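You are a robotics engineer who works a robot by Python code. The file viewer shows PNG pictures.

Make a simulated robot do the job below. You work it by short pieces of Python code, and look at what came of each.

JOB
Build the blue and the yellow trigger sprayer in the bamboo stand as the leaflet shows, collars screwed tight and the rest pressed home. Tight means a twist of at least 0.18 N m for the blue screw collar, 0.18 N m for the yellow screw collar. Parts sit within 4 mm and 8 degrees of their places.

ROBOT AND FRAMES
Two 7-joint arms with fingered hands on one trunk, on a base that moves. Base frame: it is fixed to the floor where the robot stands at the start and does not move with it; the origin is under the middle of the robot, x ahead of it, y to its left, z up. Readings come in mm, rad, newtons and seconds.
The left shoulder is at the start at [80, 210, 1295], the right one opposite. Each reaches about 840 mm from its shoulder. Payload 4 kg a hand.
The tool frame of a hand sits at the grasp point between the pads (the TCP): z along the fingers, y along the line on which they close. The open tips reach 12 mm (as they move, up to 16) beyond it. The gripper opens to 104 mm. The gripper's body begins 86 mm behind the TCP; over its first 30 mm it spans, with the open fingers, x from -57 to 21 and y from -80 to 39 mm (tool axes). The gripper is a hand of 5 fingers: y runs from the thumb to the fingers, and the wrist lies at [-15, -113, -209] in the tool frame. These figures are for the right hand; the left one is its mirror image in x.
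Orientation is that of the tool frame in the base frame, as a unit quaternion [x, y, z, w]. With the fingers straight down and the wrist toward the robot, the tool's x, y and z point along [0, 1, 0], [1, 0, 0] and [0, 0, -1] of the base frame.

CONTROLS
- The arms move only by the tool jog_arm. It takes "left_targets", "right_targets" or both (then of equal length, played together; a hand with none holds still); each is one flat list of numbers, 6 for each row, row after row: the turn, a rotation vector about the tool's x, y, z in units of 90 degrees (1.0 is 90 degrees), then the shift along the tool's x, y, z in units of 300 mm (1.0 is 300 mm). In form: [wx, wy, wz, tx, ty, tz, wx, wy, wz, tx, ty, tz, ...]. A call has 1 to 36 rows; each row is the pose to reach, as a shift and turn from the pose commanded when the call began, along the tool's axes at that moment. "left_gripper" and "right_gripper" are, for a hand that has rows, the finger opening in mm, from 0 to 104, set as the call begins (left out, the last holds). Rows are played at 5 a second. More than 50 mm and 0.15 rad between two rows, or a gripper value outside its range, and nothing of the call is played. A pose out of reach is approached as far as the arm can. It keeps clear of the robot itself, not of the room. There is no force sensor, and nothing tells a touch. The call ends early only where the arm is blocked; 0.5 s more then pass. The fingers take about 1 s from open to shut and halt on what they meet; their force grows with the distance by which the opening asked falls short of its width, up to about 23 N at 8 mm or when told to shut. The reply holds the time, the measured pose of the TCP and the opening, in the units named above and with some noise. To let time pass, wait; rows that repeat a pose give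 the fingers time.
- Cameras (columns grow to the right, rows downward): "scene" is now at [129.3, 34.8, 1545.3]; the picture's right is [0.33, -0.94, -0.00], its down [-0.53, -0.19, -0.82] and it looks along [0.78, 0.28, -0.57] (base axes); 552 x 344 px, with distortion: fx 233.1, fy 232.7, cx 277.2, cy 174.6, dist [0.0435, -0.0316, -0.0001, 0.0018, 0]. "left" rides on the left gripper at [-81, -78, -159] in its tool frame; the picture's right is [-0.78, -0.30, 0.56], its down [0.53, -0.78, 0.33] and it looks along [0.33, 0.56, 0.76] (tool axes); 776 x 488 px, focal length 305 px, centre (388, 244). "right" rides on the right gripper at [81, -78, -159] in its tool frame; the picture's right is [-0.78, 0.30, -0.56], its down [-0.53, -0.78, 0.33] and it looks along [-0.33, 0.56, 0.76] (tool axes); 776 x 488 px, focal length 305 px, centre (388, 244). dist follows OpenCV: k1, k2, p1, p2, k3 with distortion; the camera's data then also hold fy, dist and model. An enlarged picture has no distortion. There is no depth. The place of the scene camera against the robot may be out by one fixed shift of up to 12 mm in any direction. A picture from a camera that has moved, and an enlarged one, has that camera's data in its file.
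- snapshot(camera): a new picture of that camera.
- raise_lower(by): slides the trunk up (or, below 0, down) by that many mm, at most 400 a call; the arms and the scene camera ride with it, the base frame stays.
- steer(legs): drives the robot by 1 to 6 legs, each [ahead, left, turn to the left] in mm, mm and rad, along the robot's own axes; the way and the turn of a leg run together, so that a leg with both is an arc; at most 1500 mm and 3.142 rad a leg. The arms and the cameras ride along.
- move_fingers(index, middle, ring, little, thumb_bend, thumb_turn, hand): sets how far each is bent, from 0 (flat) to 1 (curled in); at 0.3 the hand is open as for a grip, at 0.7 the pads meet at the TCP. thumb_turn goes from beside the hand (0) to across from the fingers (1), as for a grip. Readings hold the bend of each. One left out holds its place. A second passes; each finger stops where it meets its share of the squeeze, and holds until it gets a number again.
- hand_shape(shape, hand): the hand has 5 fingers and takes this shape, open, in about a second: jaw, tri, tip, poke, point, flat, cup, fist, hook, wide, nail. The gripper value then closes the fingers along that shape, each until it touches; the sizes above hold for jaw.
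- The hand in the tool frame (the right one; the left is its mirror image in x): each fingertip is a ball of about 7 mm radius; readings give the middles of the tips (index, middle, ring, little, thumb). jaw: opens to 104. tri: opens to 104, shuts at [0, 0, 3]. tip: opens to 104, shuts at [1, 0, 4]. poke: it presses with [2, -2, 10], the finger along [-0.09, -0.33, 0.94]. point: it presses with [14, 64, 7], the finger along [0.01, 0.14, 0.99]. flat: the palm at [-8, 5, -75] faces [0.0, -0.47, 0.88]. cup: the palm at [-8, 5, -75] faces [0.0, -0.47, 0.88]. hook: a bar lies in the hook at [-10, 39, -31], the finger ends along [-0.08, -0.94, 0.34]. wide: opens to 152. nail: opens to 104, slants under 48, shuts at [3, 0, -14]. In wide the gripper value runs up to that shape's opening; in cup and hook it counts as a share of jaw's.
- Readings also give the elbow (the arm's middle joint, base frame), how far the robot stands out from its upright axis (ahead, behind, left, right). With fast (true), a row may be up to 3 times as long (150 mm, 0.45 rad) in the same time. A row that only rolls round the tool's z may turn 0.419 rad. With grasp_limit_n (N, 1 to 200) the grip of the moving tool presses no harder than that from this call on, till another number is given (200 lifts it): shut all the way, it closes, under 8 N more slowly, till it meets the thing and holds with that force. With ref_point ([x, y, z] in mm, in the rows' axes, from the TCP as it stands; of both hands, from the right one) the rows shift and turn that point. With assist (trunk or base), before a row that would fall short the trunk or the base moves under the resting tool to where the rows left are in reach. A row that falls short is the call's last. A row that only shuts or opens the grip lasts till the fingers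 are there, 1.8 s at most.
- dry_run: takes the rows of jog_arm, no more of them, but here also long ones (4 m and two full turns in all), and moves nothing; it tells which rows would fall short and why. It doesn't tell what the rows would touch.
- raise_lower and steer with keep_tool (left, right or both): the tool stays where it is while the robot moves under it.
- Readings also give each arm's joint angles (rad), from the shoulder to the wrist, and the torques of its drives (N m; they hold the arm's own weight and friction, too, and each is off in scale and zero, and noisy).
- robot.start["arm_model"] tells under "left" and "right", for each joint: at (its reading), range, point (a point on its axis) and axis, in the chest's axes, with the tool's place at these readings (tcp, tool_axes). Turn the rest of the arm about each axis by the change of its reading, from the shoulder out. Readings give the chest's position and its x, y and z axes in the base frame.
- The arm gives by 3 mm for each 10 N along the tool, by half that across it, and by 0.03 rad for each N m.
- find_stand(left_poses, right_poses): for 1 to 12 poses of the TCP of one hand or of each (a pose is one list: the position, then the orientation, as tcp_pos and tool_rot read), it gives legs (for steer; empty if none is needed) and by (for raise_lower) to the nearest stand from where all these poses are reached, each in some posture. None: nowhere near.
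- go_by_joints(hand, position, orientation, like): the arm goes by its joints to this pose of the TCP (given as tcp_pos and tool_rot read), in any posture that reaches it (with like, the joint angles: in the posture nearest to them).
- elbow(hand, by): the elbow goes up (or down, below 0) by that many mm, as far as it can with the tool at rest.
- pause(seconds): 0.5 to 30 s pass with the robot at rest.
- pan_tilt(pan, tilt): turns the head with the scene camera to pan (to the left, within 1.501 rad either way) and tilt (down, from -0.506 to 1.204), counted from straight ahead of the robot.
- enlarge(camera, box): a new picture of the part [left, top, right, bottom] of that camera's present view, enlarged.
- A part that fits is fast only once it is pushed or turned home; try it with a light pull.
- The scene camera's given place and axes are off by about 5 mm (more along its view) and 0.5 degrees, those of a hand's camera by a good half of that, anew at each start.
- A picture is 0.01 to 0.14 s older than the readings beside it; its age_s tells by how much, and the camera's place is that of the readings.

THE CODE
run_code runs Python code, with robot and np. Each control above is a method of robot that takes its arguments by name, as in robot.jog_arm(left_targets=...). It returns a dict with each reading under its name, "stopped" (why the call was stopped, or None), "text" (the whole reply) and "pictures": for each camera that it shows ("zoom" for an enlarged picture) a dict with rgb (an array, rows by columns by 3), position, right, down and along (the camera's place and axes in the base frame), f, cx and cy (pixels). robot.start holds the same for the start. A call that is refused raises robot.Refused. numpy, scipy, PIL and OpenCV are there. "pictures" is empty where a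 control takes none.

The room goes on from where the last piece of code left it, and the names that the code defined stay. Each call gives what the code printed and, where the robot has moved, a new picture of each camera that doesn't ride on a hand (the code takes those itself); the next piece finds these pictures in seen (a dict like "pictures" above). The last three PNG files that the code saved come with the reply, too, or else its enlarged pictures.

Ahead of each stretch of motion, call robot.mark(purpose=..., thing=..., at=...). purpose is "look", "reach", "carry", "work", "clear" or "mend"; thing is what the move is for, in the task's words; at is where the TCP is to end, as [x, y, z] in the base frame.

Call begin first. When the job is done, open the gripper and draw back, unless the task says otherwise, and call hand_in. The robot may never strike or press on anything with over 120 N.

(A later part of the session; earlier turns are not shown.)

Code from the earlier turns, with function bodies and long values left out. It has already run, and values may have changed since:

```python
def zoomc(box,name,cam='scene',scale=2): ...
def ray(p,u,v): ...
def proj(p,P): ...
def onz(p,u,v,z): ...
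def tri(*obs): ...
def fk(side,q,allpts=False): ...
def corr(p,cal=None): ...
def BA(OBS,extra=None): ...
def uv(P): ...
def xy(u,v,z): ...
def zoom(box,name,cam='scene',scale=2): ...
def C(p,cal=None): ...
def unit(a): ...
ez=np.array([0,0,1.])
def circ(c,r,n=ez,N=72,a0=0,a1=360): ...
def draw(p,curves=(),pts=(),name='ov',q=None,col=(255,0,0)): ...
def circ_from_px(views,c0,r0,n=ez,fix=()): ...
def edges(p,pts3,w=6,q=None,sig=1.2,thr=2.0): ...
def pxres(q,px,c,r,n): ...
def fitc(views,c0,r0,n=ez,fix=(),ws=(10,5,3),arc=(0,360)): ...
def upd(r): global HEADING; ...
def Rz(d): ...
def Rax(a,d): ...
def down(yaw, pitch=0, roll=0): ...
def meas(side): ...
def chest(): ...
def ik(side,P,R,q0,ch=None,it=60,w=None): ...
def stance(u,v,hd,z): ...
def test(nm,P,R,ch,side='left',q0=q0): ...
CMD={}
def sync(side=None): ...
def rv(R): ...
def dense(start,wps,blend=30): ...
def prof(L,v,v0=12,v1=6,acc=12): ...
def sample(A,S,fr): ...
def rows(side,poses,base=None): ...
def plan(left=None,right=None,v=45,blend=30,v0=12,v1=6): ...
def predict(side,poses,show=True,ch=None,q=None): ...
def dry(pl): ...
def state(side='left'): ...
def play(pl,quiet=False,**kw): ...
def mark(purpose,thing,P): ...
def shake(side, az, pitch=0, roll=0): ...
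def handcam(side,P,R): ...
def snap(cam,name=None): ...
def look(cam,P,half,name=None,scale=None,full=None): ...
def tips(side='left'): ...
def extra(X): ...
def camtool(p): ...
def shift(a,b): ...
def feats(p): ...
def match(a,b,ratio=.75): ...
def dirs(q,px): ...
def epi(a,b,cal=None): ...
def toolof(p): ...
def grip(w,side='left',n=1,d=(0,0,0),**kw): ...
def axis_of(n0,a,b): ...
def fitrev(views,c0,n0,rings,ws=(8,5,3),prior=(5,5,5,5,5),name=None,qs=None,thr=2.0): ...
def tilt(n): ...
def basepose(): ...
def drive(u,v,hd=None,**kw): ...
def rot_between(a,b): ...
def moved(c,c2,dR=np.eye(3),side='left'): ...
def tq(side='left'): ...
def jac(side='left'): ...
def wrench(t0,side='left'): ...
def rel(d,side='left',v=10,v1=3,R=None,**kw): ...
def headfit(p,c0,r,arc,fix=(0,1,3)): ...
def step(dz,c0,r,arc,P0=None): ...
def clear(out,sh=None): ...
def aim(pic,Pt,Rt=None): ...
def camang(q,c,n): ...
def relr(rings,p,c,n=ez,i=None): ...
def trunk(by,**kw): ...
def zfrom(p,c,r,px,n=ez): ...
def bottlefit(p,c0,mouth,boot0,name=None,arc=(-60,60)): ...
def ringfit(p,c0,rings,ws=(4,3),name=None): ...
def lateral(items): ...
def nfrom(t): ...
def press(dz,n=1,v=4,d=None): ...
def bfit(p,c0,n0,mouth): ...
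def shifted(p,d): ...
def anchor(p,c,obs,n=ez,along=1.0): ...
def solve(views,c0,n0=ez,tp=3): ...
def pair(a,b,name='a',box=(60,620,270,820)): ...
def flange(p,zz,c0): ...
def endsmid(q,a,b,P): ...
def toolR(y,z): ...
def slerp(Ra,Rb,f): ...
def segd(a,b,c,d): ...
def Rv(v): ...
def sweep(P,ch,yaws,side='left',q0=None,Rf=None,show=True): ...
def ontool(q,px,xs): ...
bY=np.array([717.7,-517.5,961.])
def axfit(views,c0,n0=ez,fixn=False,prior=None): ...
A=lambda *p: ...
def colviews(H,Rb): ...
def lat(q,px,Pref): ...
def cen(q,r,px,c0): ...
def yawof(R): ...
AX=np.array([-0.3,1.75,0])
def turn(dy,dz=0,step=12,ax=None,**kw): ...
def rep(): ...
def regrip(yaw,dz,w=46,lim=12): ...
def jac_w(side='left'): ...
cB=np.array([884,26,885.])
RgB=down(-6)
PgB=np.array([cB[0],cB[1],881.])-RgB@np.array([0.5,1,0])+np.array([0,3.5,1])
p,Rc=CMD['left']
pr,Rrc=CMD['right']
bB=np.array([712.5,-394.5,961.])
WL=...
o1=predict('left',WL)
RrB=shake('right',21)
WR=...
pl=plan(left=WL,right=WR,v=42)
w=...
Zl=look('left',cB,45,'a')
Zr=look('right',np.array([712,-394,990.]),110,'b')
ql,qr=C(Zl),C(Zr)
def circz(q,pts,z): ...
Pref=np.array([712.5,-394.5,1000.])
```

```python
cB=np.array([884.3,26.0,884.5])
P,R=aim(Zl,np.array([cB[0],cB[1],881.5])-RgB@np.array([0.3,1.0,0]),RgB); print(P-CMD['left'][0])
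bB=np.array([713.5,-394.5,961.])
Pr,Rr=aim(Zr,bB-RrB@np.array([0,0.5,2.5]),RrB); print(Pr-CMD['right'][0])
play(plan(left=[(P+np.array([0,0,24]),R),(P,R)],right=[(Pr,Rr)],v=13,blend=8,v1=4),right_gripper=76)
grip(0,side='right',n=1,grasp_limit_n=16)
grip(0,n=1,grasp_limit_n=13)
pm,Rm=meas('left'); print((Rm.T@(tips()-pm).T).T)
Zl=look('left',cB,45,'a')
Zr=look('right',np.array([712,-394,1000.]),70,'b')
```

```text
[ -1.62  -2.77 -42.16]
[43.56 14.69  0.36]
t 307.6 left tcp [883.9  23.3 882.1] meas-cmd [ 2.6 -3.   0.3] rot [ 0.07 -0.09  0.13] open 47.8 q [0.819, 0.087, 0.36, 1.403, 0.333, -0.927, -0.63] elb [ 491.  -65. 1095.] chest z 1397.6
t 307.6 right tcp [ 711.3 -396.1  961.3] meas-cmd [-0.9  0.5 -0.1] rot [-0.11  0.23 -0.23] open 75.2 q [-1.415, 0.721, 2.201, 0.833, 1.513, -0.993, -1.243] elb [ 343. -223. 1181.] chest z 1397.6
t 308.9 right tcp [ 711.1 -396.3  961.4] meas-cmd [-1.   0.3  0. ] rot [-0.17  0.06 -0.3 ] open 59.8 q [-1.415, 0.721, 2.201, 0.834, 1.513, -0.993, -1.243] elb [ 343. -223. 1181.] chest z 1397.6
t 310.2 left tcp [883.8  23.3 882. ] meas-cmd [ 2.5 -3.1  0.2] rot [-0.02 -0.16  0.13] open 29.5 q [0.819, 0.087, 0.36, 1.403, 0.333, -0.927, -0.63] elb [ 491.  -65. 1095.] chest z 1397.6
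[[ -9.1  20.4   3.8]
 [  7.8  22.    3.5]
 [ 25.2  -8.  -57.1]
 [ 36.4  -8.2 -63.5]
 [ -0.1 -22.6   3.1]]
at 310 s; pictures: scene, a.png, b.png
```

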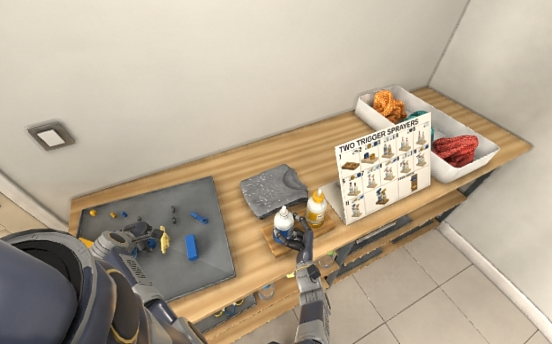

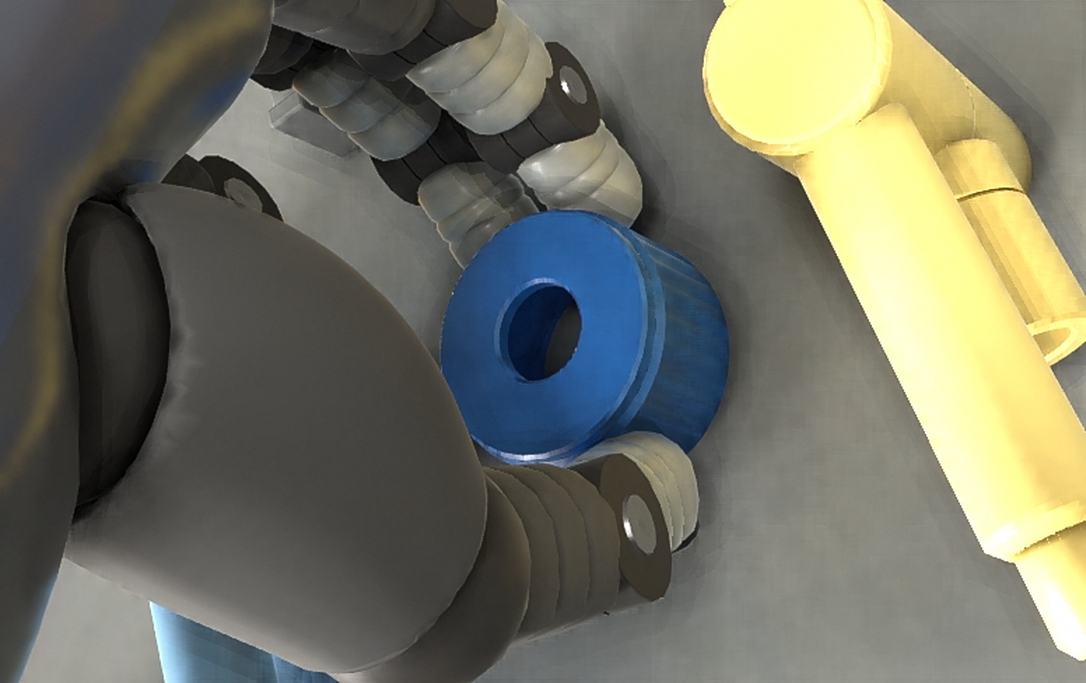

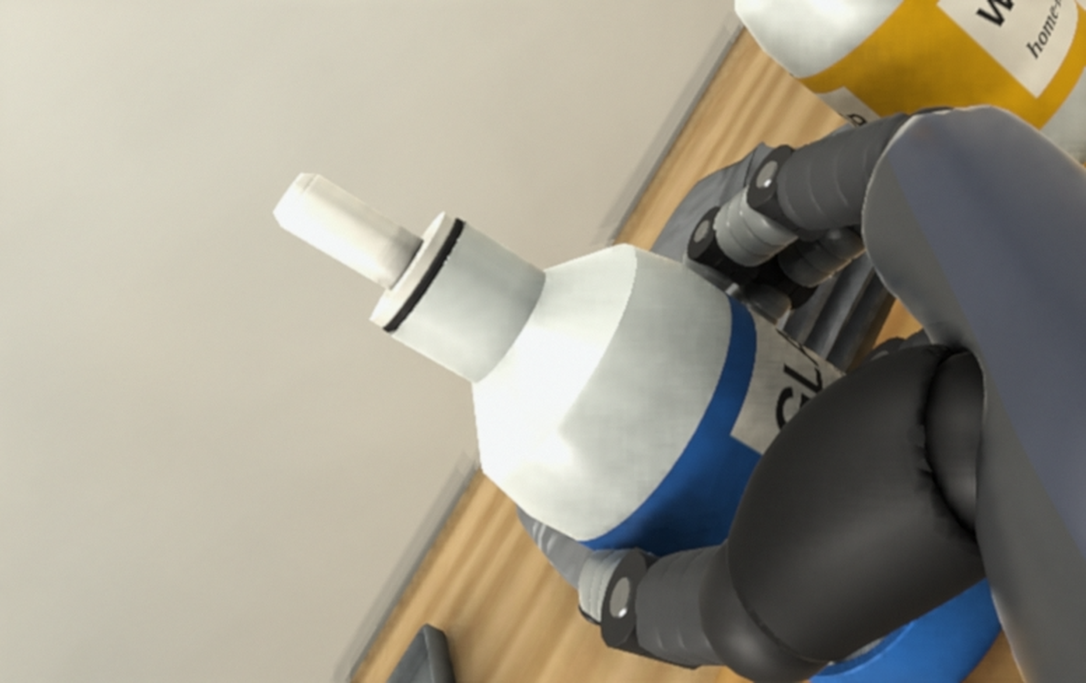

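```python
p,Rc=CMD['left']
RlB=down(10); PlB=np.array([713.,-394.5,1088.])-RlB@np.array([0,1.5,0])+np.array([-0.5,3.8,1])
WL=[(p+np.array([0,0,85]),Rc),(np.array([800,-200,1070.]),slerp(Rc,RlB,0.5)),(PlB+np.array([15,40,6]),RlB),(PlB,RlB)]
o1=predict('left',WL); print(clear(o1))
pl=plan(left=WL,v=42); dry(pl)
dry({'left':[(PlB,RlB),(PlB-ez*58,RlB)]+[(PlB-ez*60,down(y)) for y in (-20,-50,-80,-110,-140,-160,-175,-100,-30,25)]})
```

```text
0 err 0 [ 0.82  0.13  0.36  1.65  0.27 -1.21 -0.54] elb [ 504.  -63. 1098.] wr [ 770.   53. 1176.]
  1 err 0 [ 0.33  0.08 -0.13  2.08 -0.35 -1.6   0.51] elb [ 487.  -56. 1097.] wr [ 686. -189. 1279.]
  2 err 0 [-1.17  0.62  1.05  1.81 -1.08 -1.6   0.73] elb [ 405. -204. 1148.] wr [ 612. -356. 1304.]
  3 err 0 [-1.18  0.68  1.01  1.68 -1.14 -1.59  0.83] elb [ 399. -218. 1158.] wr [ 597. -396. 1298.]
(999, None)
16 rows; every row is in reach
left fingertips at the last pose, as now bent (base frame): [[783.0, -290.0, 1083.0], [779.0, -273.0, 1084.0], [746.0, -266.0, 1144.0], [742.0, -256.0, 1150.0], [740.0, -294.0, 1084.0]]
12 rows; every row is in reach
left fingertips at the last pose, as now bent (base frame): [[783.0, -284.0, 1023.0], [775.0, -269.0, 1024.0], [741.0, -270.0, 1084.0], [734.0, -262.0, 1090.0], [743.0, -300.0, 1024.0]]
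at 310 s; pictures: scene
```

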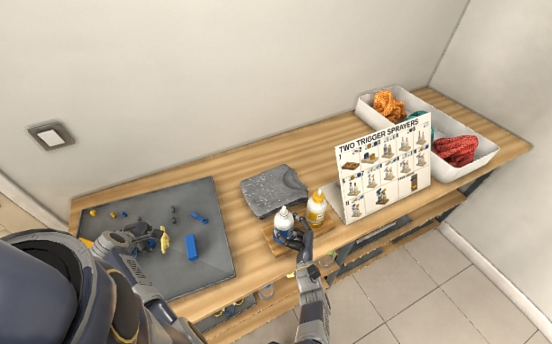

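```python
RlB=down(-10); PlB=np.array([713.,-394.5,1087.])-RlB@np.array([0,1.5,0])+np.array([-0.5,3.8,1])
WL=[(p+np.array([0,0,85]),Rc),(np.array([800,-200,1070.]),slerp(Rc,RlB,0.5)),(PlB+np.array([15,40,4]),RlB),(PlB,RlB)]
o1=predict('left',WL); print(clear(o1))
pl=plan(left=WL,v=42); dry(pl)
mark('carry','blue screw collar',PlB-ez*55)
play(pl)
Zr=look('right',np.array([713,-394.5,1056.]),42,'a')
Zl=look('left',np.array([713,-394.5,1060.]),32,'b')
```

```text
0 err 0 [ 0.82  0.13  0.36  1.65  0.27 -1.21 -0.54] elb [ 504.  -63. 1098.] wr [ 770.   53. 1176.]
  1 err 0 [ 0.36  0.05 -0.08  2.1  -0.21 -1.54  0.3 ] elb [ 480.  -54. 1097.] wr [ 690. -169. 1279.]
  2 err 0 [ 0.01  0.3  -0.38  1.94 -0.43 -1.81  0.79] elb [ 539. -101. 1106.] wr [ 617. -316. 1301.]
  3 err 0 [-0.07  0.38 -0.41  1.82 -0.43 -1.83  0.91] elb [ 552. -124. 1113.] wr [ 602. -356. 1297.]
(999, None)
16 rows; every row is in reach
left fingertips at the last pose, as now bent (base frame): [[781.0, -297.0, 1082.0], [783.0, -280.0, 1083.0], [754.0, -262.0, 1143.0], [754.0, -251.0, 1149.0], [739.0, -286.0, 1083.0]]
t 313.9 left tcp [ 709.5 -394.9 1086.9] meas-cmd [-1.5 -4.4 -1.1] rot [-0.03 -0.16  0.08] open 28.2 q [-0.079, 0.379, -0.419, 1.824, -0.435, -1.829, 0.916] elb [ 552. -128. 1114.] chest z 1397.7
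at 314 s; pictures: scene, a.png, b.png
```

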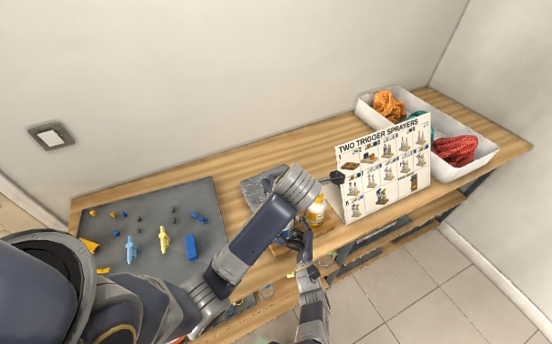

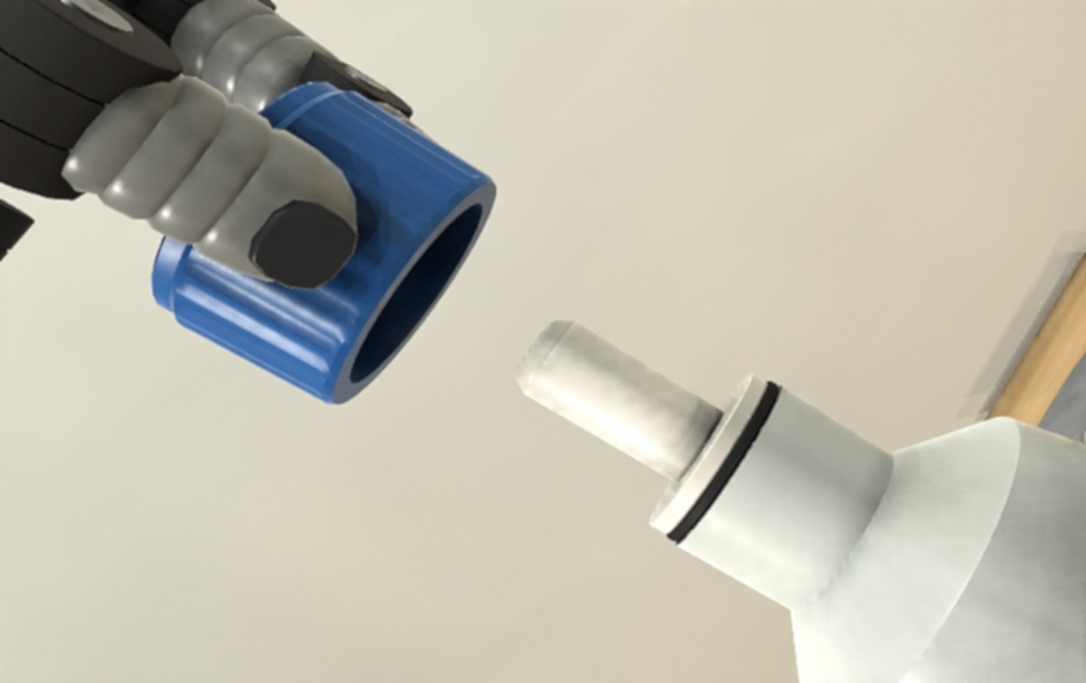

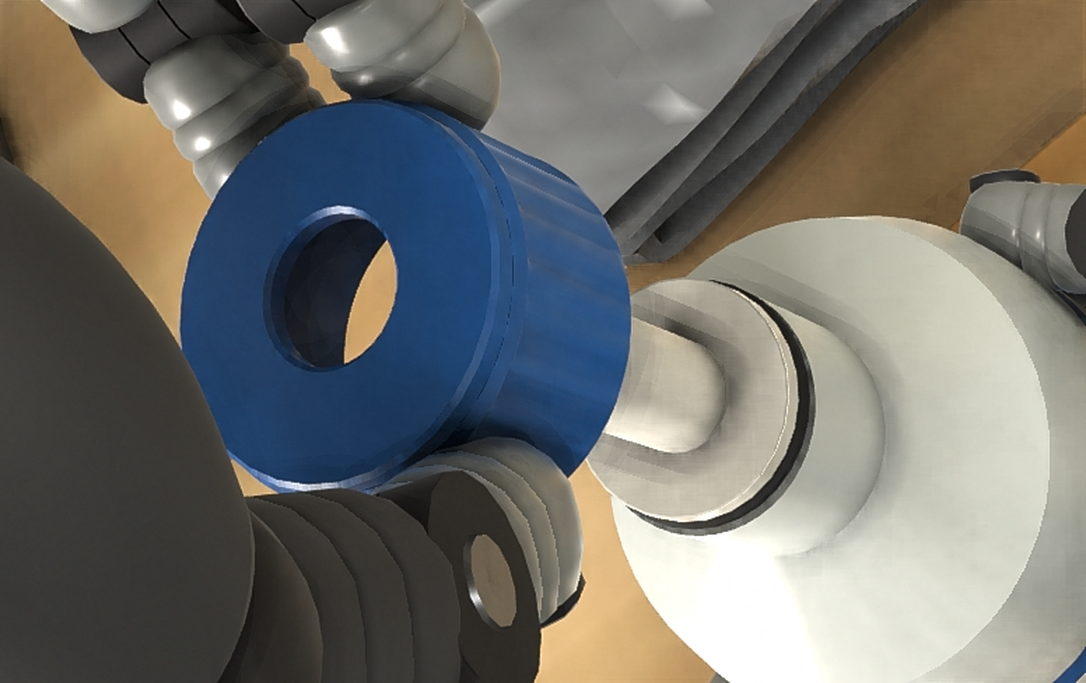

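```python
ql,qr=C(Zl),C(Zr)
Pref=np.array([713.,-394.5,1040.])
LR={}
for nm,px in (('neckbase',(842,532.5)),('flange',(701,447.5)),('stubtop',(534,349)),('colbot',(415,293.5)),('coltop',(240,192.5))):
    LR[nm]=lat(qr,px,Pref); print('R',nm,LR[nm])
LL={}
for nm,r,px,c0_ in (('hole',7.05,A((263,298),(280,240),(340,206),(383,225),(398,275),(375,340),(322,370),(282,350)),[713,-394,1092]),
   ('top',16.6,A((181,315),(205,215),(275,130),(375,100),(445,130),(490,235),(478,335),(415,435),(320,482),(235,457)),[713,-394,1092]),
   ('colbot',17.3,A((631,310),(620,385),(590,450),(612,235),(565,175)),[713,-394,1072]),
   ('flange',12.6,A((690,279),(757,310),(787,385),(765,470),(690,520),(620,497)),[713,-394,1028])):
    c,p_=cen(ql,r,px,np.array(c0_,float)); LL[nm]=lat(ql,p_,Pref); print('L',nm,c,p_,LL[nm])
N=np.array([LR['flange'][0][:2],LL['flange'][0][:2]])
xy_=lambda a,b:np.linalg.solve(N,[a,b])
fl=xy_(LR['flange'][1],LL['flange'][1]); cb=xy_(LR['colbot'][1],LL['colbot'][1]); ct=xy_(LR['coltop'][1],(LL['hole'][1]+LL['top'][1])/2)
print(fl,cb-fl,ct-fl)
c,n,r=axfit([(ql,[(7.05,0,A((263,298),(280,240),(340,206),(383,225),(398,275),(375,340),(322,370),(282,350))),(16.6,0,A((181,315),(205,215),(275,130),(375,100),(445,130),(490,235),(478,335),(415,435),(320,482),(235,457))),(17.3,-21,A((631,310),(620,385),(590,450),(612,235),(565,175)))])],np.array([713,-394,1092.]))
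print(c,n,r)
```

```text
R neckbase (array([0.08, 1.  , 0.  ]), np.float64(1.2635752713683868), np.float64(1007.5954384054108))
R flange (array([0.08, 1.  , 0.  ]), np.float64(1.2467106095823488), np.float64(1031.288289685888))
R stubtop (array([0.08, 1.  , 0.  ]), np.float64(1.4768538496041628), np.float64(1056.6260048069282))
R colbot (array([0.08, 1.  , 0.  ]), np.float64(3.248834857890471), np.float64(1072.183939106988))
R coltop (array([0.08, 1.  , 0.  ]), np.float64(3.608436534814949), np.float64(1094.5171153058363))
L hole [ 713.5  -391.42 1091.85] [329.41 285.98] (array([-0.56,  0.83,  0.  ]), np.float64(2.2259631486260028), np.float64(1094.6550316321666))
L top [ 715.4  -390.13 1088.95] [328.99 285.21] (array([-0.56,  0.83,  0.  ]), np.float64(2.17815307090116), np.float64(1094.7466707094748))
L colbot [ 711.14 -392.96 1074.86] [459.85 334.56] (array([-0.56,  0.83,  0.  ]), np.float64(2.3325830435627), np.float64(1073.8637072075235))
L flange [ 713.6  -393.27 1028.91] [679.14 396.98] (array([-0.56,  0.83,  0.  ]), np.float64(0.6730062188668787), np.float64(1031.1196972747814))
[0.57 1.2 ] [0.   2.01] [0.68 2.31]
[ 713.36 -391.58 1092.23] [0.04 0.02 1.  ] [ 1.4  2.8 -1.6  0.8  1.9  2.8  2.2 -1.  -0.2  1.  -0.4 -1.5  1.  -0.7 -0.8 -1.5 -1.   0.   0.6 -0.4  0.7 -0.9  1.4  0.   0.   0.  -0.  -0. ]
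at 314 s; pictures: none, as the robot has not moved
```

```python
p,R=CMD['left']
play(plan(left=[(p+np.array([-0.3,-2.1,-10]),R),(p+np.array([-0.3,-2.1,-38]),R)],v=10,blend=5,v1=4))
T0=tq(); TR0=tq('right')
Zr=look('right',np.array([713,-394.5,1040.]),35,'a')
Zl=look('left',np.array([713,-394.5,1045.]),32,'b')
```

```text
t 315.1 left tcp [ 711.  -396.2 1048.8] meas-cmd [ 0.2 -3.6 -1.2] rot [ 0.    0.   -0.08] open 28.2 q [-0.07, 0.304, -0.421, 1.759, -0.45, -1.705, 0.963] elb [ 537. -108. 1105.] chest z 1397.7
at 315 s; pictures: scene, a.png, b.png
```

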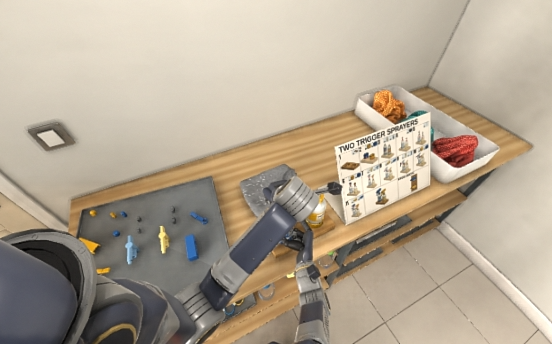

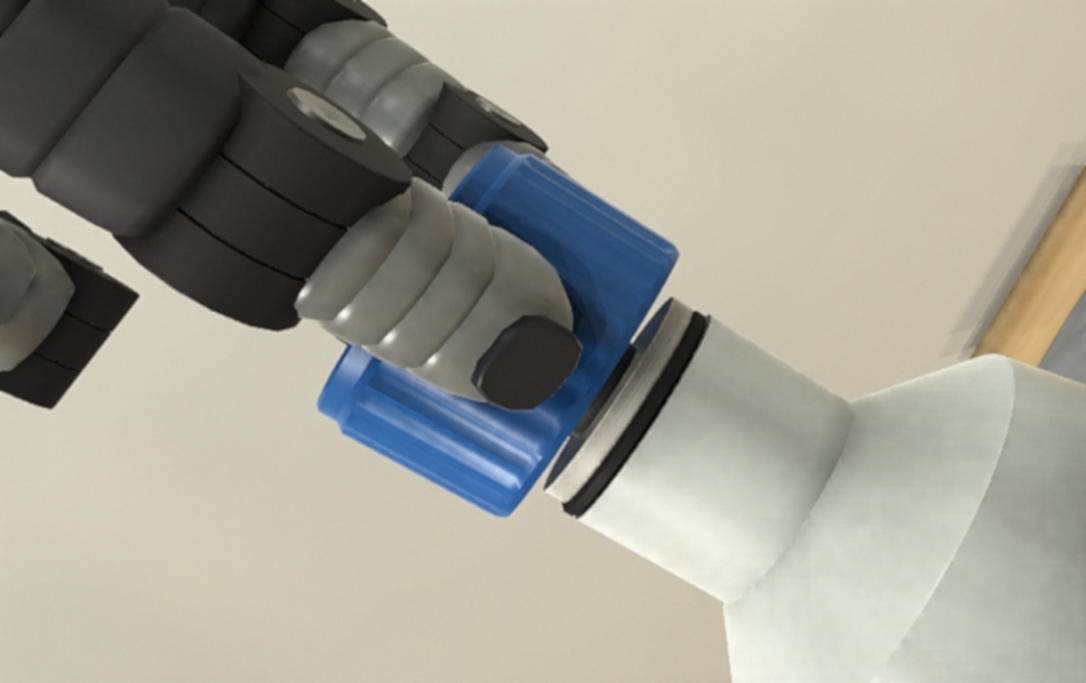

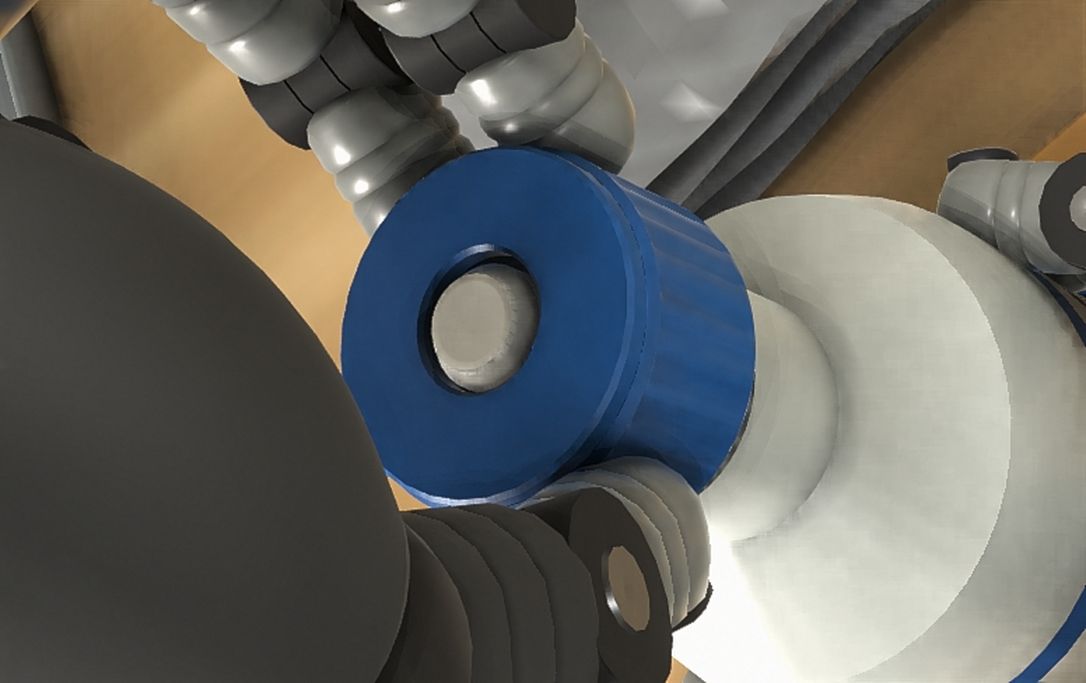

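```python
rel((-0.7,0.1,-19),v=4,v1=3,quiet=True); rep()
Zr=look('right',np.array([713,-394.5,1030.]),35,'a')
Zl=look('left',np.array([713,-394.5,1035.]),32,'b')
```

```text
yaw -10.1 (cmd -10.0) tcp [ 710.8 -398.7 1037. ] m-c [ 0.8 -6.2  6. ] F [  1.8   0.5 -15.1] M [0.54 0.41 0.25] t7 -0.04 | R: F [-0.3 -0.7  1.1] M [-0.01  0.06  0.24]
    tips [-9.5 18.9  4.4] [ 9.1 21.4  3. ] [ -0.8 -20.8   1.4] right m-c [-1.4  0.4  0. ]
at 316 s; pictures: scene, a.png, b.png
```

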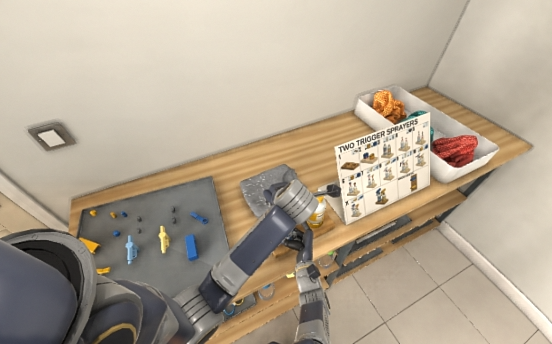

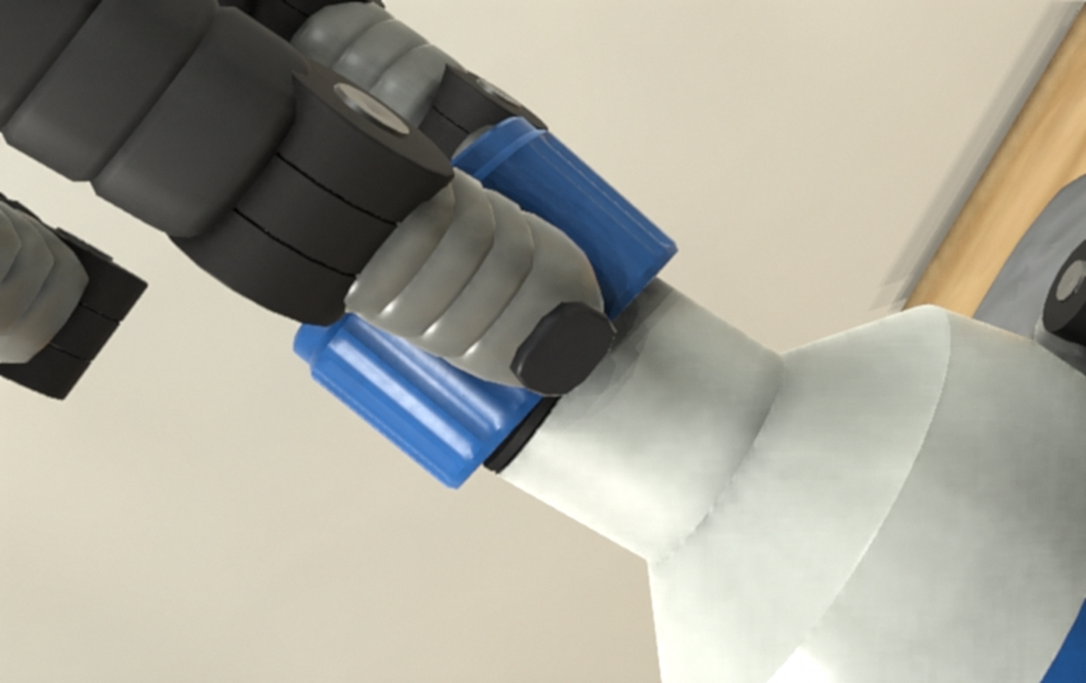

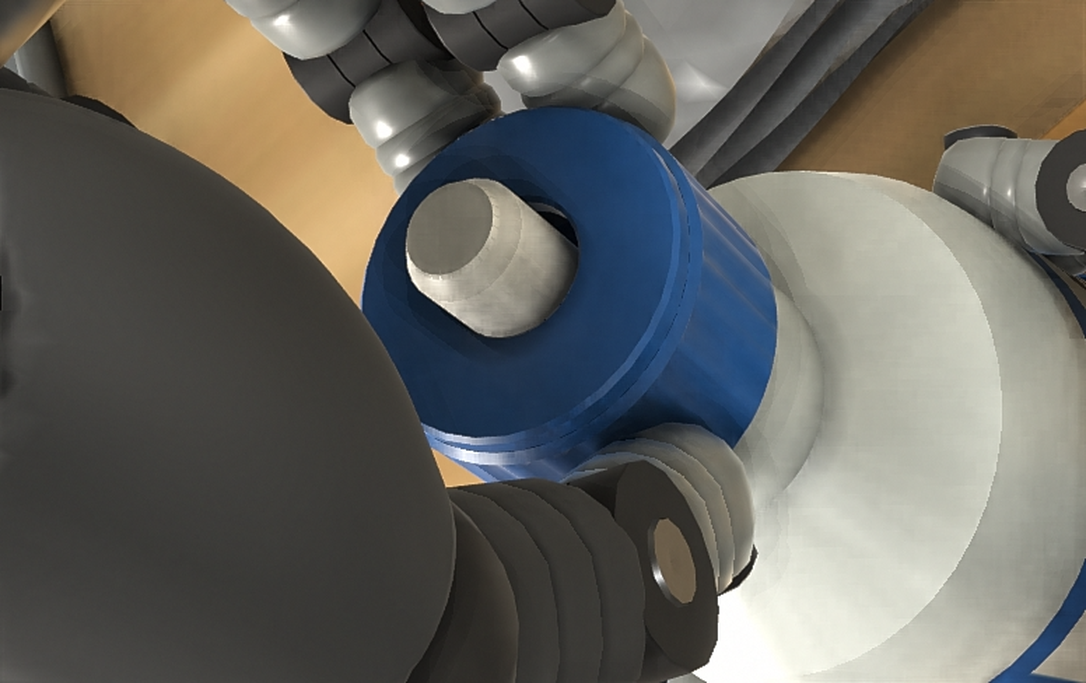

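```python
mark('mend','blue screw collar',CMD['left'][0]+np.array([0,0,15]))
rel((0,0,15),v=5,v1=3,quiet=True); rep()
Zr=look('right',np.array([713,-394.5,1035.]),35,'a')
Zl=look('left',np.array([713,-394.5,1040.]),32,'b')
```

```text
yaw -9.9 (cmd -10.0) tcp [ 711.3 -395.6 1043.8] m-c [ 1.3 -3.2 -2.2] F [-0.4  0.  -1. ] M [1.   0.47 0.46] t7 0.07 | R: F [-0.2 -0.4  0.2] M [0.1  0.55 0.25]
    tips [-8.2 18.9  3.4] [ 9.1 21.4  3. ] [  0.5 -21.9   3.1] right m-c [-1.4  0.3  0.2]
at 317 s; pictures: scene, a.png, b.png
```

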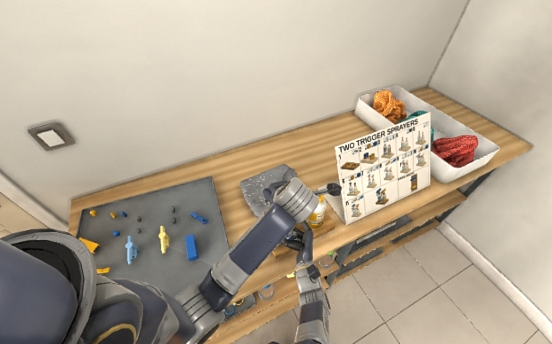

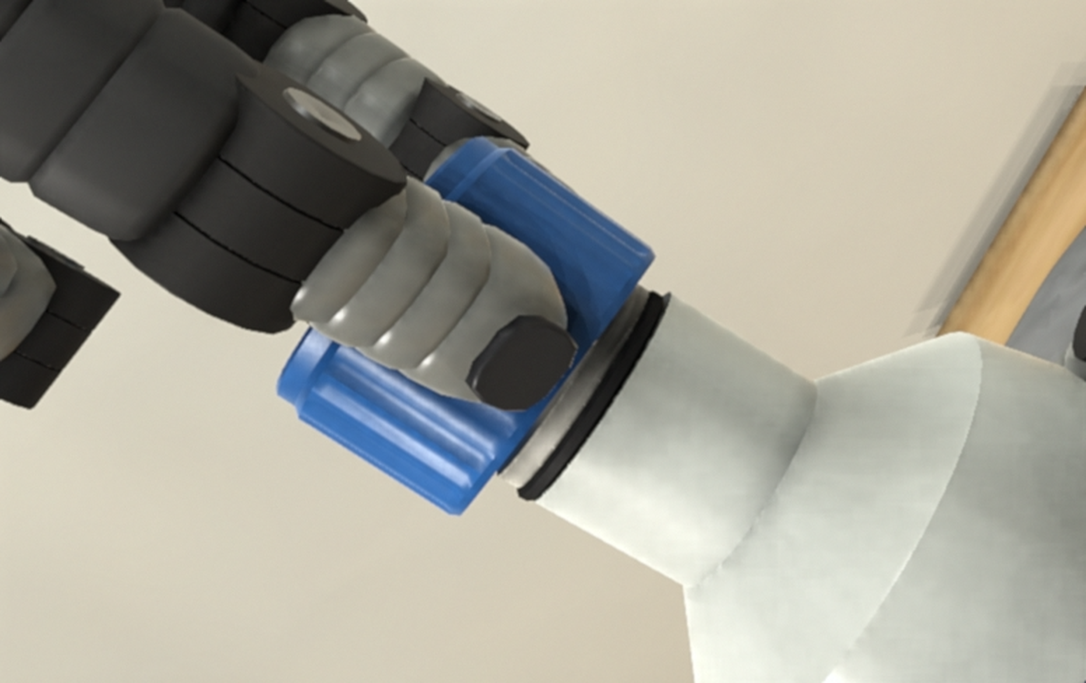

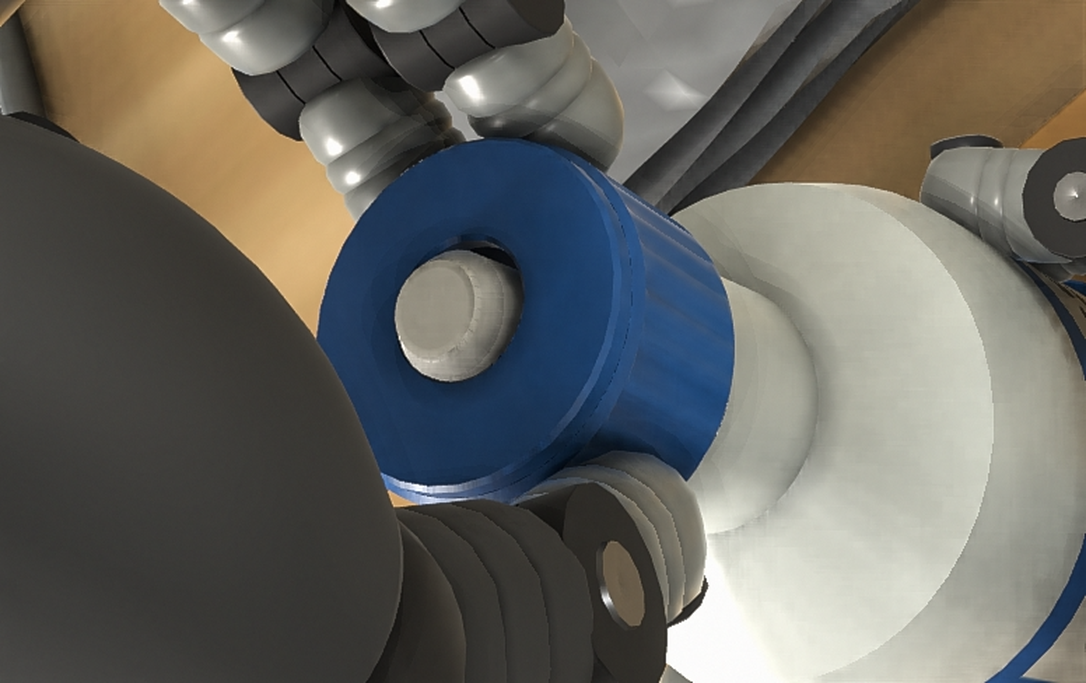

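```python
ql,qr=C(Zl),C(Zr)
Pref=np.array([713.,-394.5,1040.])
LR={}
for nm,px in (('neckbase',(749,483.5)),('necktop',(604.5,397.5)),('gasket',(592.5,395)),('colbot',(555,385)),('coltop',(378,263))):
    LR[nm]=lat(qr,px,Pref); print('R',nm,LR[nm][1:])
top=A((318,330),(345,240),(410,168),(500,138),(570,165),(612,265),(597,365),(535,450),(440,486),(382,474))
bot=A((734,335),(722,420),(695,475),(715,265),(680,222))
LL={}
for nm,r,px,c0_ in (('top',16.6,top,[713,-394,1050]),('colbot',17.3,bot,[713,-394,1030]),('neckbase',13.4,A((817,395),(800,470),(760,515),(800,325),(760,290)),[713,-394,1008]),
      ('shoulder',27,A((993,410),(960,285),(880,205),(800,183),(700,200),(960,540),(890,625)),[713,-394,995])):
    c,p_=cen(ql,r,px,np.array(c0_,float)); LL[nm]=lat(ql,p_,Pref); print('L',nm,c,p_,LL[nm])
N=np.array([LR['gasket'][0][:2],LL['top'][0][:2]])
nb=xy_(LR['neckbase'][1],LL['neckbase'][1]); cb=xy_(LR['colbot'][1],LL['colbot'][1]); ct=xy_(LR['coltop'][1],LL['top'][1])
print(nb,cb-nb,ct-nb)
c,n,r=axfit([(ql,[(16.6,0,top),(17.3,-21,bot)])],np.array([713,-394,1052.]))
print(c,n,r)
```

```text
R neckbase (np.float64(1.47851948114774), np.float64(1007.7145932053268))
R necktop (np.float64(1.5662855270112253), np.float64(1026.4383469505292))
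R gasket (np.float64(2.0037314366590873), np.float64(1027.6591926058109))
R colbot (np.float64(3.1540531316413856), np.float64(1031.5595452872494))
R coltop (np.float64(1.7188630119503592), np.float64(1053.277046885717))
L top [ 716.61 -392.2  1048.33] [460.19 307.26] (array([-0.58,  0.81,  0.  ]), np.float64(-0.2153347041615322), np.float64(1053.8711155393023))
L colbot [ 712.41 -393.55 1032.96] [577.79 364.37] (array([-0.58,  0.81,  0.  ]), np.float64(1.113589209144484), np.float64(1033.066660082544))
L neckbase [ 710.45 -395.48 1012.78] [701.97 403.85] (array([-0.58,  0.81,  0.  ]), np.float64(0.7005250713498312), np.float64(1008.3035078548153))
L shoulder [ 713.15 -394.8   995.22] [762.03 415.21] (array([-0.58,  0.81,  0.  ]), np.float64(-0.33421060285552334), np.float64(995.1280342005377))
[0.78 1.42] [1.47 1.56] [1.71 0.09]
[ 714.85 -393.44 1051.16] [ 0.06 -0.04  1.  ] [ 0.7  1.5 -0.6 -0.9 -0.2 -2.2  0.9  0.7 -3.  -1.2 -0.9  0.7  3.6 -0.6  1.2  0.   0.  -0.  -0.   0. ]
at 317 s; pictures: none, as the robot has not moved
```

```python
dR=rot_between(unit(np.array([0.025,-0.062,1])),ez)
pm=meas('left')[0]; p,R=CMD['left']
cc=p+R@np.array([-0.3,1.75,2.0])   # collar's middle in commanded terms
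P=cc+np.array([-0.5,-0.5,-2.5])+dR@(p-cc)
play(plan(left=[(P,dR@R)],v=3,v0=3,v1=2),quiet=True); rep()
Zr=look('right',np.array([713,-394.5,1035.]),28,'a')
Zl=look('left',np.array([713,-394.5,1040.]),32,'b')
```

```text
yaw -9.9 (cmd -9.9) tcp [ 711.  -395.7 1042.6] m-c [ 1.6 -2.9 -0.8] F [ 0.4 -0.6 -1.1] M [-0.34 -0.03 -0.17] t7 0.10 | R: F [-0.1  0.1 -0.3] M [ 0.02 -0.01  0.01]
    tips [-8.2 18.9  3.4] [ 9.1 21.4  3. ] [  0.5 -21.9   3.1] right m-c [-1.3  0.3  0.1]
at 319 s; pictures: scene, a.png, b.png
```

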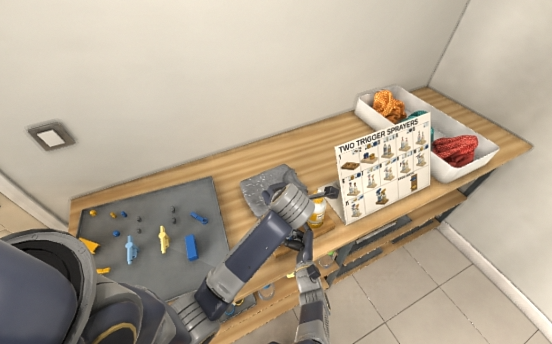

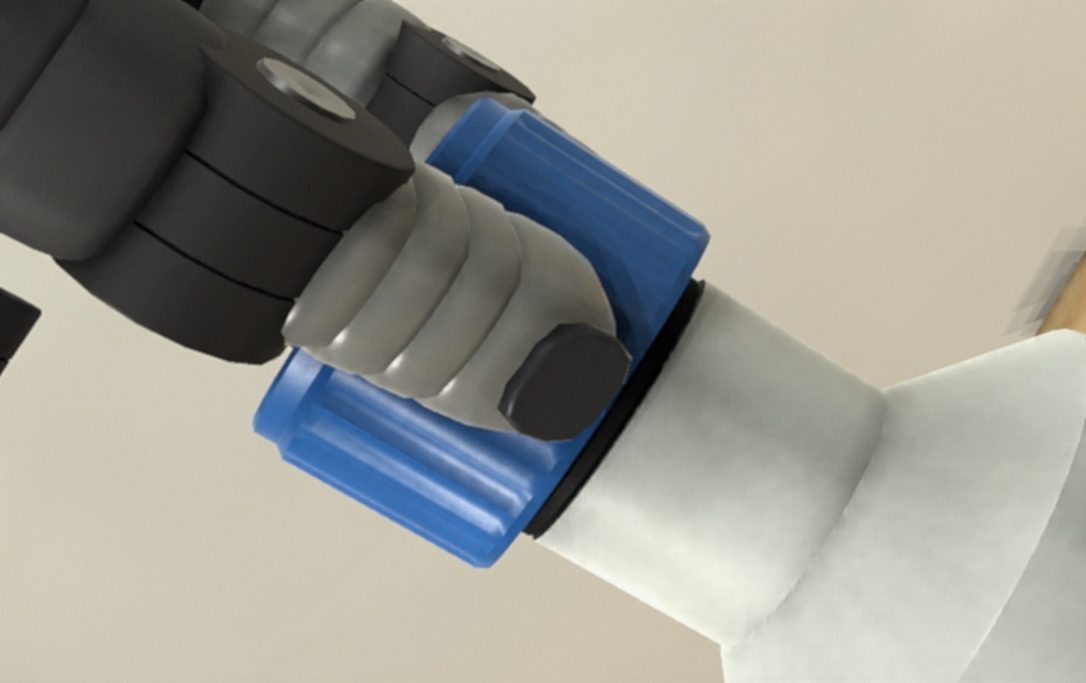

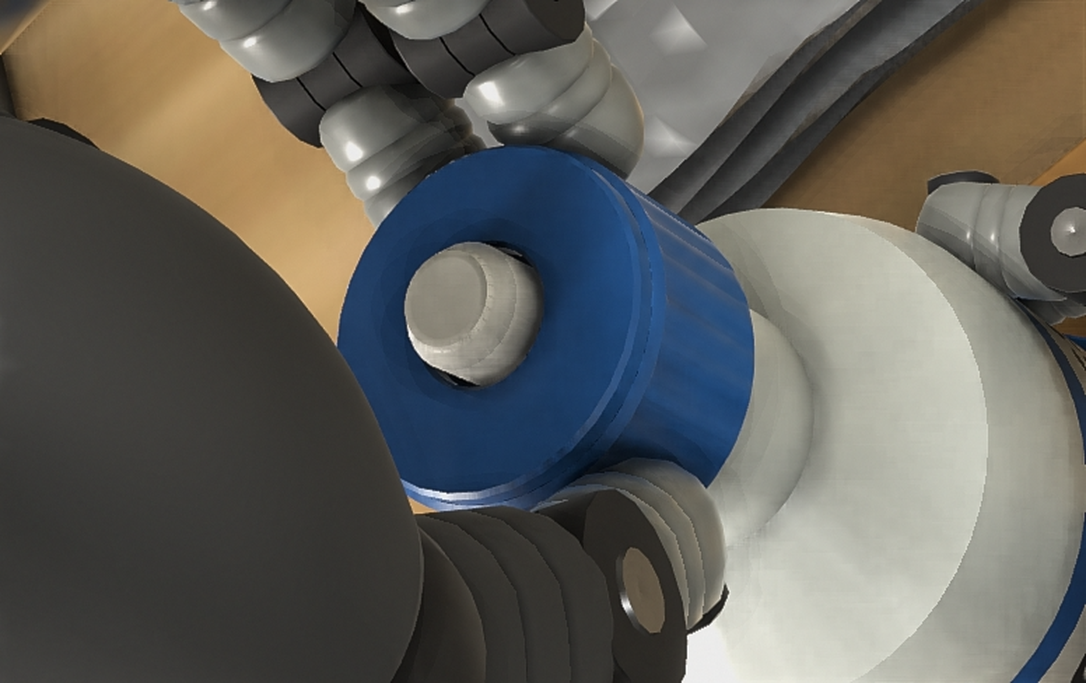

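```python
mark('carry','blue screw collar',CMD['left'][0]+np.array([0,0,-12]))
p,R=CMD['left']; D=Rz(-4)
play({'left':[(p+np.array([0,-0.4,-1.5]),Rz(-2)@R),(p+np.array([0,-0.4,-3]),D@R),(p+np.array([0,-0.4,-4]),D@R)]},quiet=True); rep()
Zr=look('right',np.array([713,-394.5,1035.]),28,'a')
```

```text
yaw -13.9 (cmd -13.9) tcp [ 709.7 -397.5 1037.7] m-c [ 0.2 -4.3 -1.7] F [ 0.  -0.5 -0.7] M [ 0.03  0.26 -0.1 ] t7 0.05 | R: F [ 1.2 -0.7  0.3] M [ 0.25  1.01 -0.15]
    tips [-9.2 18.7  4.3] [ 8.7 22.   4.2] [  1.2 -22.5   2.8] right m-c [-1.3  0.2 -0.1]
at 320 s; pictures: scene, a.png
```

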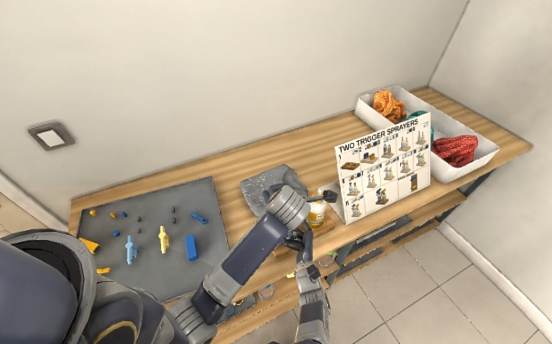

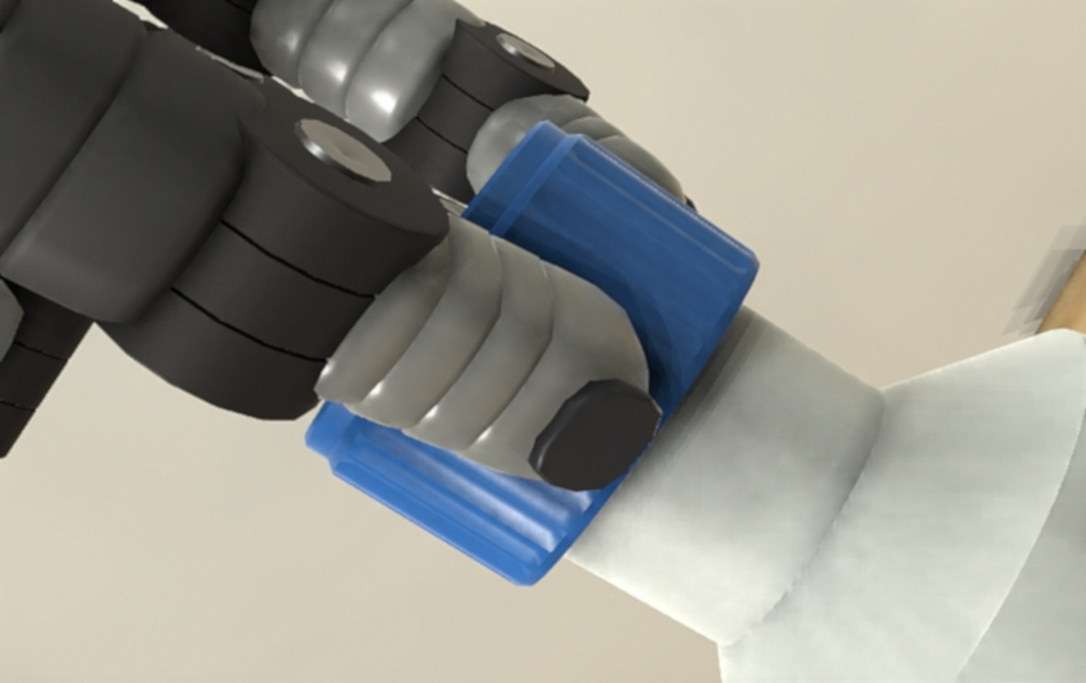

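```python
rel((0,0,-8),v=4,v1=3,quiet=True); rep()
Zr0=look('right',np.array([713,-394.5,1030.]),35,'a')
F=wrench(T0)[0]; assert F[2]>-12
mark('work','blue screw collar',CMD['left'][0])
turn(-66,-0.5,step=11); rep()
Zr=look('right',np.array([713,-394.5,1030.]),35,'b')
```

```text
yaw -13.9 (cmd -13.9) tcp [ 710.  -397.5 1033.2] m-c [ 0.5 -4.2  1.8] F [ 0.7 -0.6 -4.7] M [-0.84 -0.36 -0.29] t7 0.12 | R: F [-0.3  0.6  1.2] M [-0.1  -0.59  0.23]
    tips [-8.7 17.5  3.5] [ 9.6 21.9  2.5] [  1.2 -22.5   2.8] right m-c [-1.2  0.1 -0.2]
yaw -79.8 (cmd -79.9) tcp [ 710.8 -396.6 1032.7] m-c [-0.3 -4.4  1.8] F [-0.3 -4.3 -4.1] M [-1.85  0.78 -0.78] t7 -0.12 | R: F [-3.5  1.3  1.4] M [ 0.17  1.13 -0.22]
    tips [-7.9 17.6  3.7] [ 8.6 20.3  2.8] [ -0.8 -23.2   2.4] right m-c [-1.4  0.5  0. ]
at 322 s; pictures: scene, a.png, b.png
```

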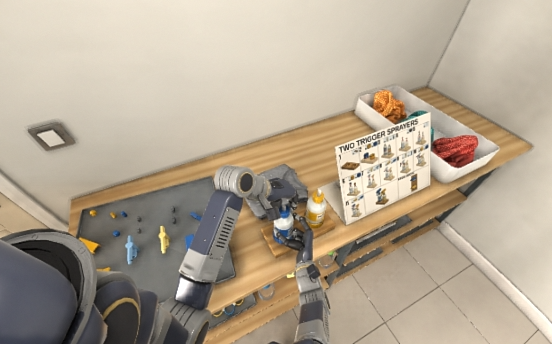

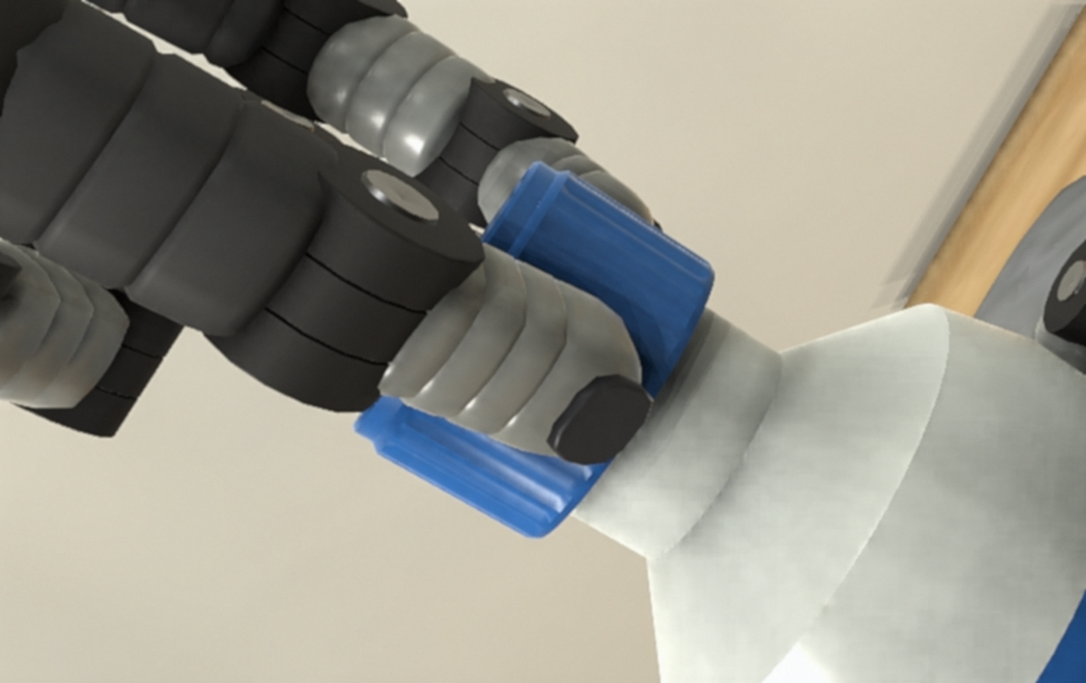

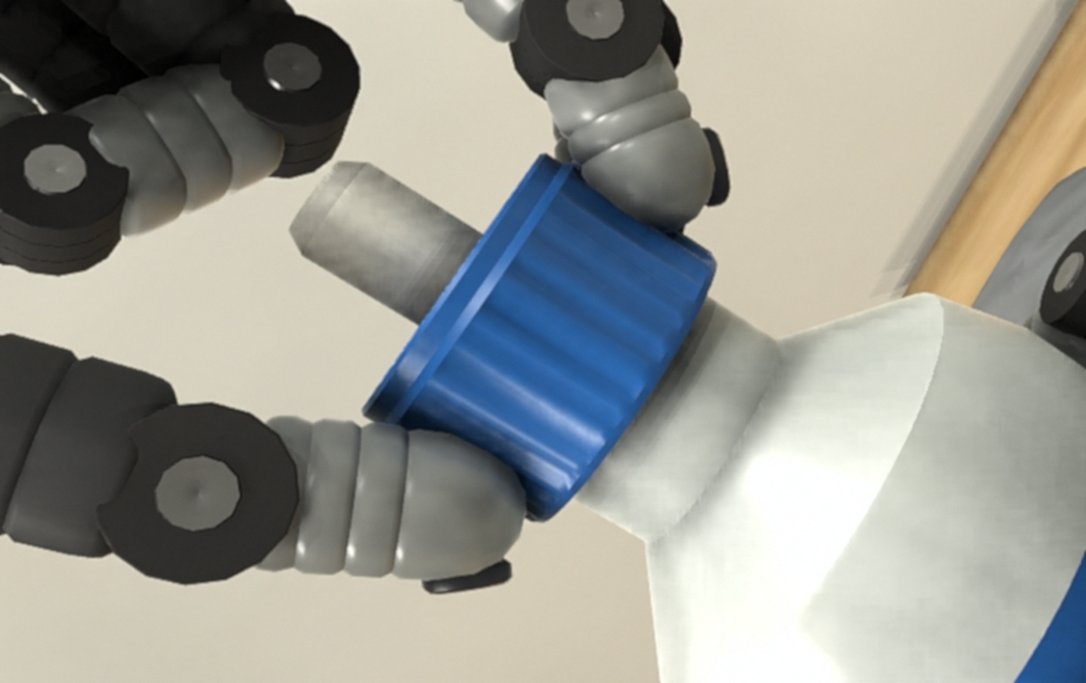

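```python
turn(-70,-0.5,step=11); rep()
Zr0=look('right',np.array([713,-394.5,1030.]),35,'a')
def regrip2(yaw,z,w=46,lim=13):
    grip(w,n=1,quiet=True)
    p,r=CMD['left']; a=p+r@AX; y0=yawof(r); n=int(np.ceil(abs(yaw-y0)/17)); rows_=[]
    tl=r@down(y0).T
    for i in range(1,n+1):
        f=i/n; Rr_=slerp(tl,np.eye(3),min(1,2*f))@down(y0+(yaw-y0)*f); aa=a.copy(); aa[2]=a[2]+(z-a[2])*f
        rows_.append((aa-Rr_@AX,Rr_))
    play({'left':rows_},quiet=True)
    grip(0,n=1,grasp_limit_n=lim,quiet=True)
print(CMD['left'][0])
```

```text
yaw -149.9 (cmd -149.9) tcp [ 712.6 -396.1 1031.3] m-c [-0.2 -2.8  0.9] F [ 0.3 -3.4  0.4] M [ 2.3   3.7  -2.36] t7 -0.27 | R: F [-3.9  3.5  0.8] M [ 0.35  2.14 -0.21]
    tips [-9.  18.9  3.8] [ 8.  21.1  3. ] [ -0.1 -22.3   2.8] right m-c [-2.5  0.2  0.9]
[ 712.76 -393.31 1030.42]
at 324 s; pictures: scene, a.png
```

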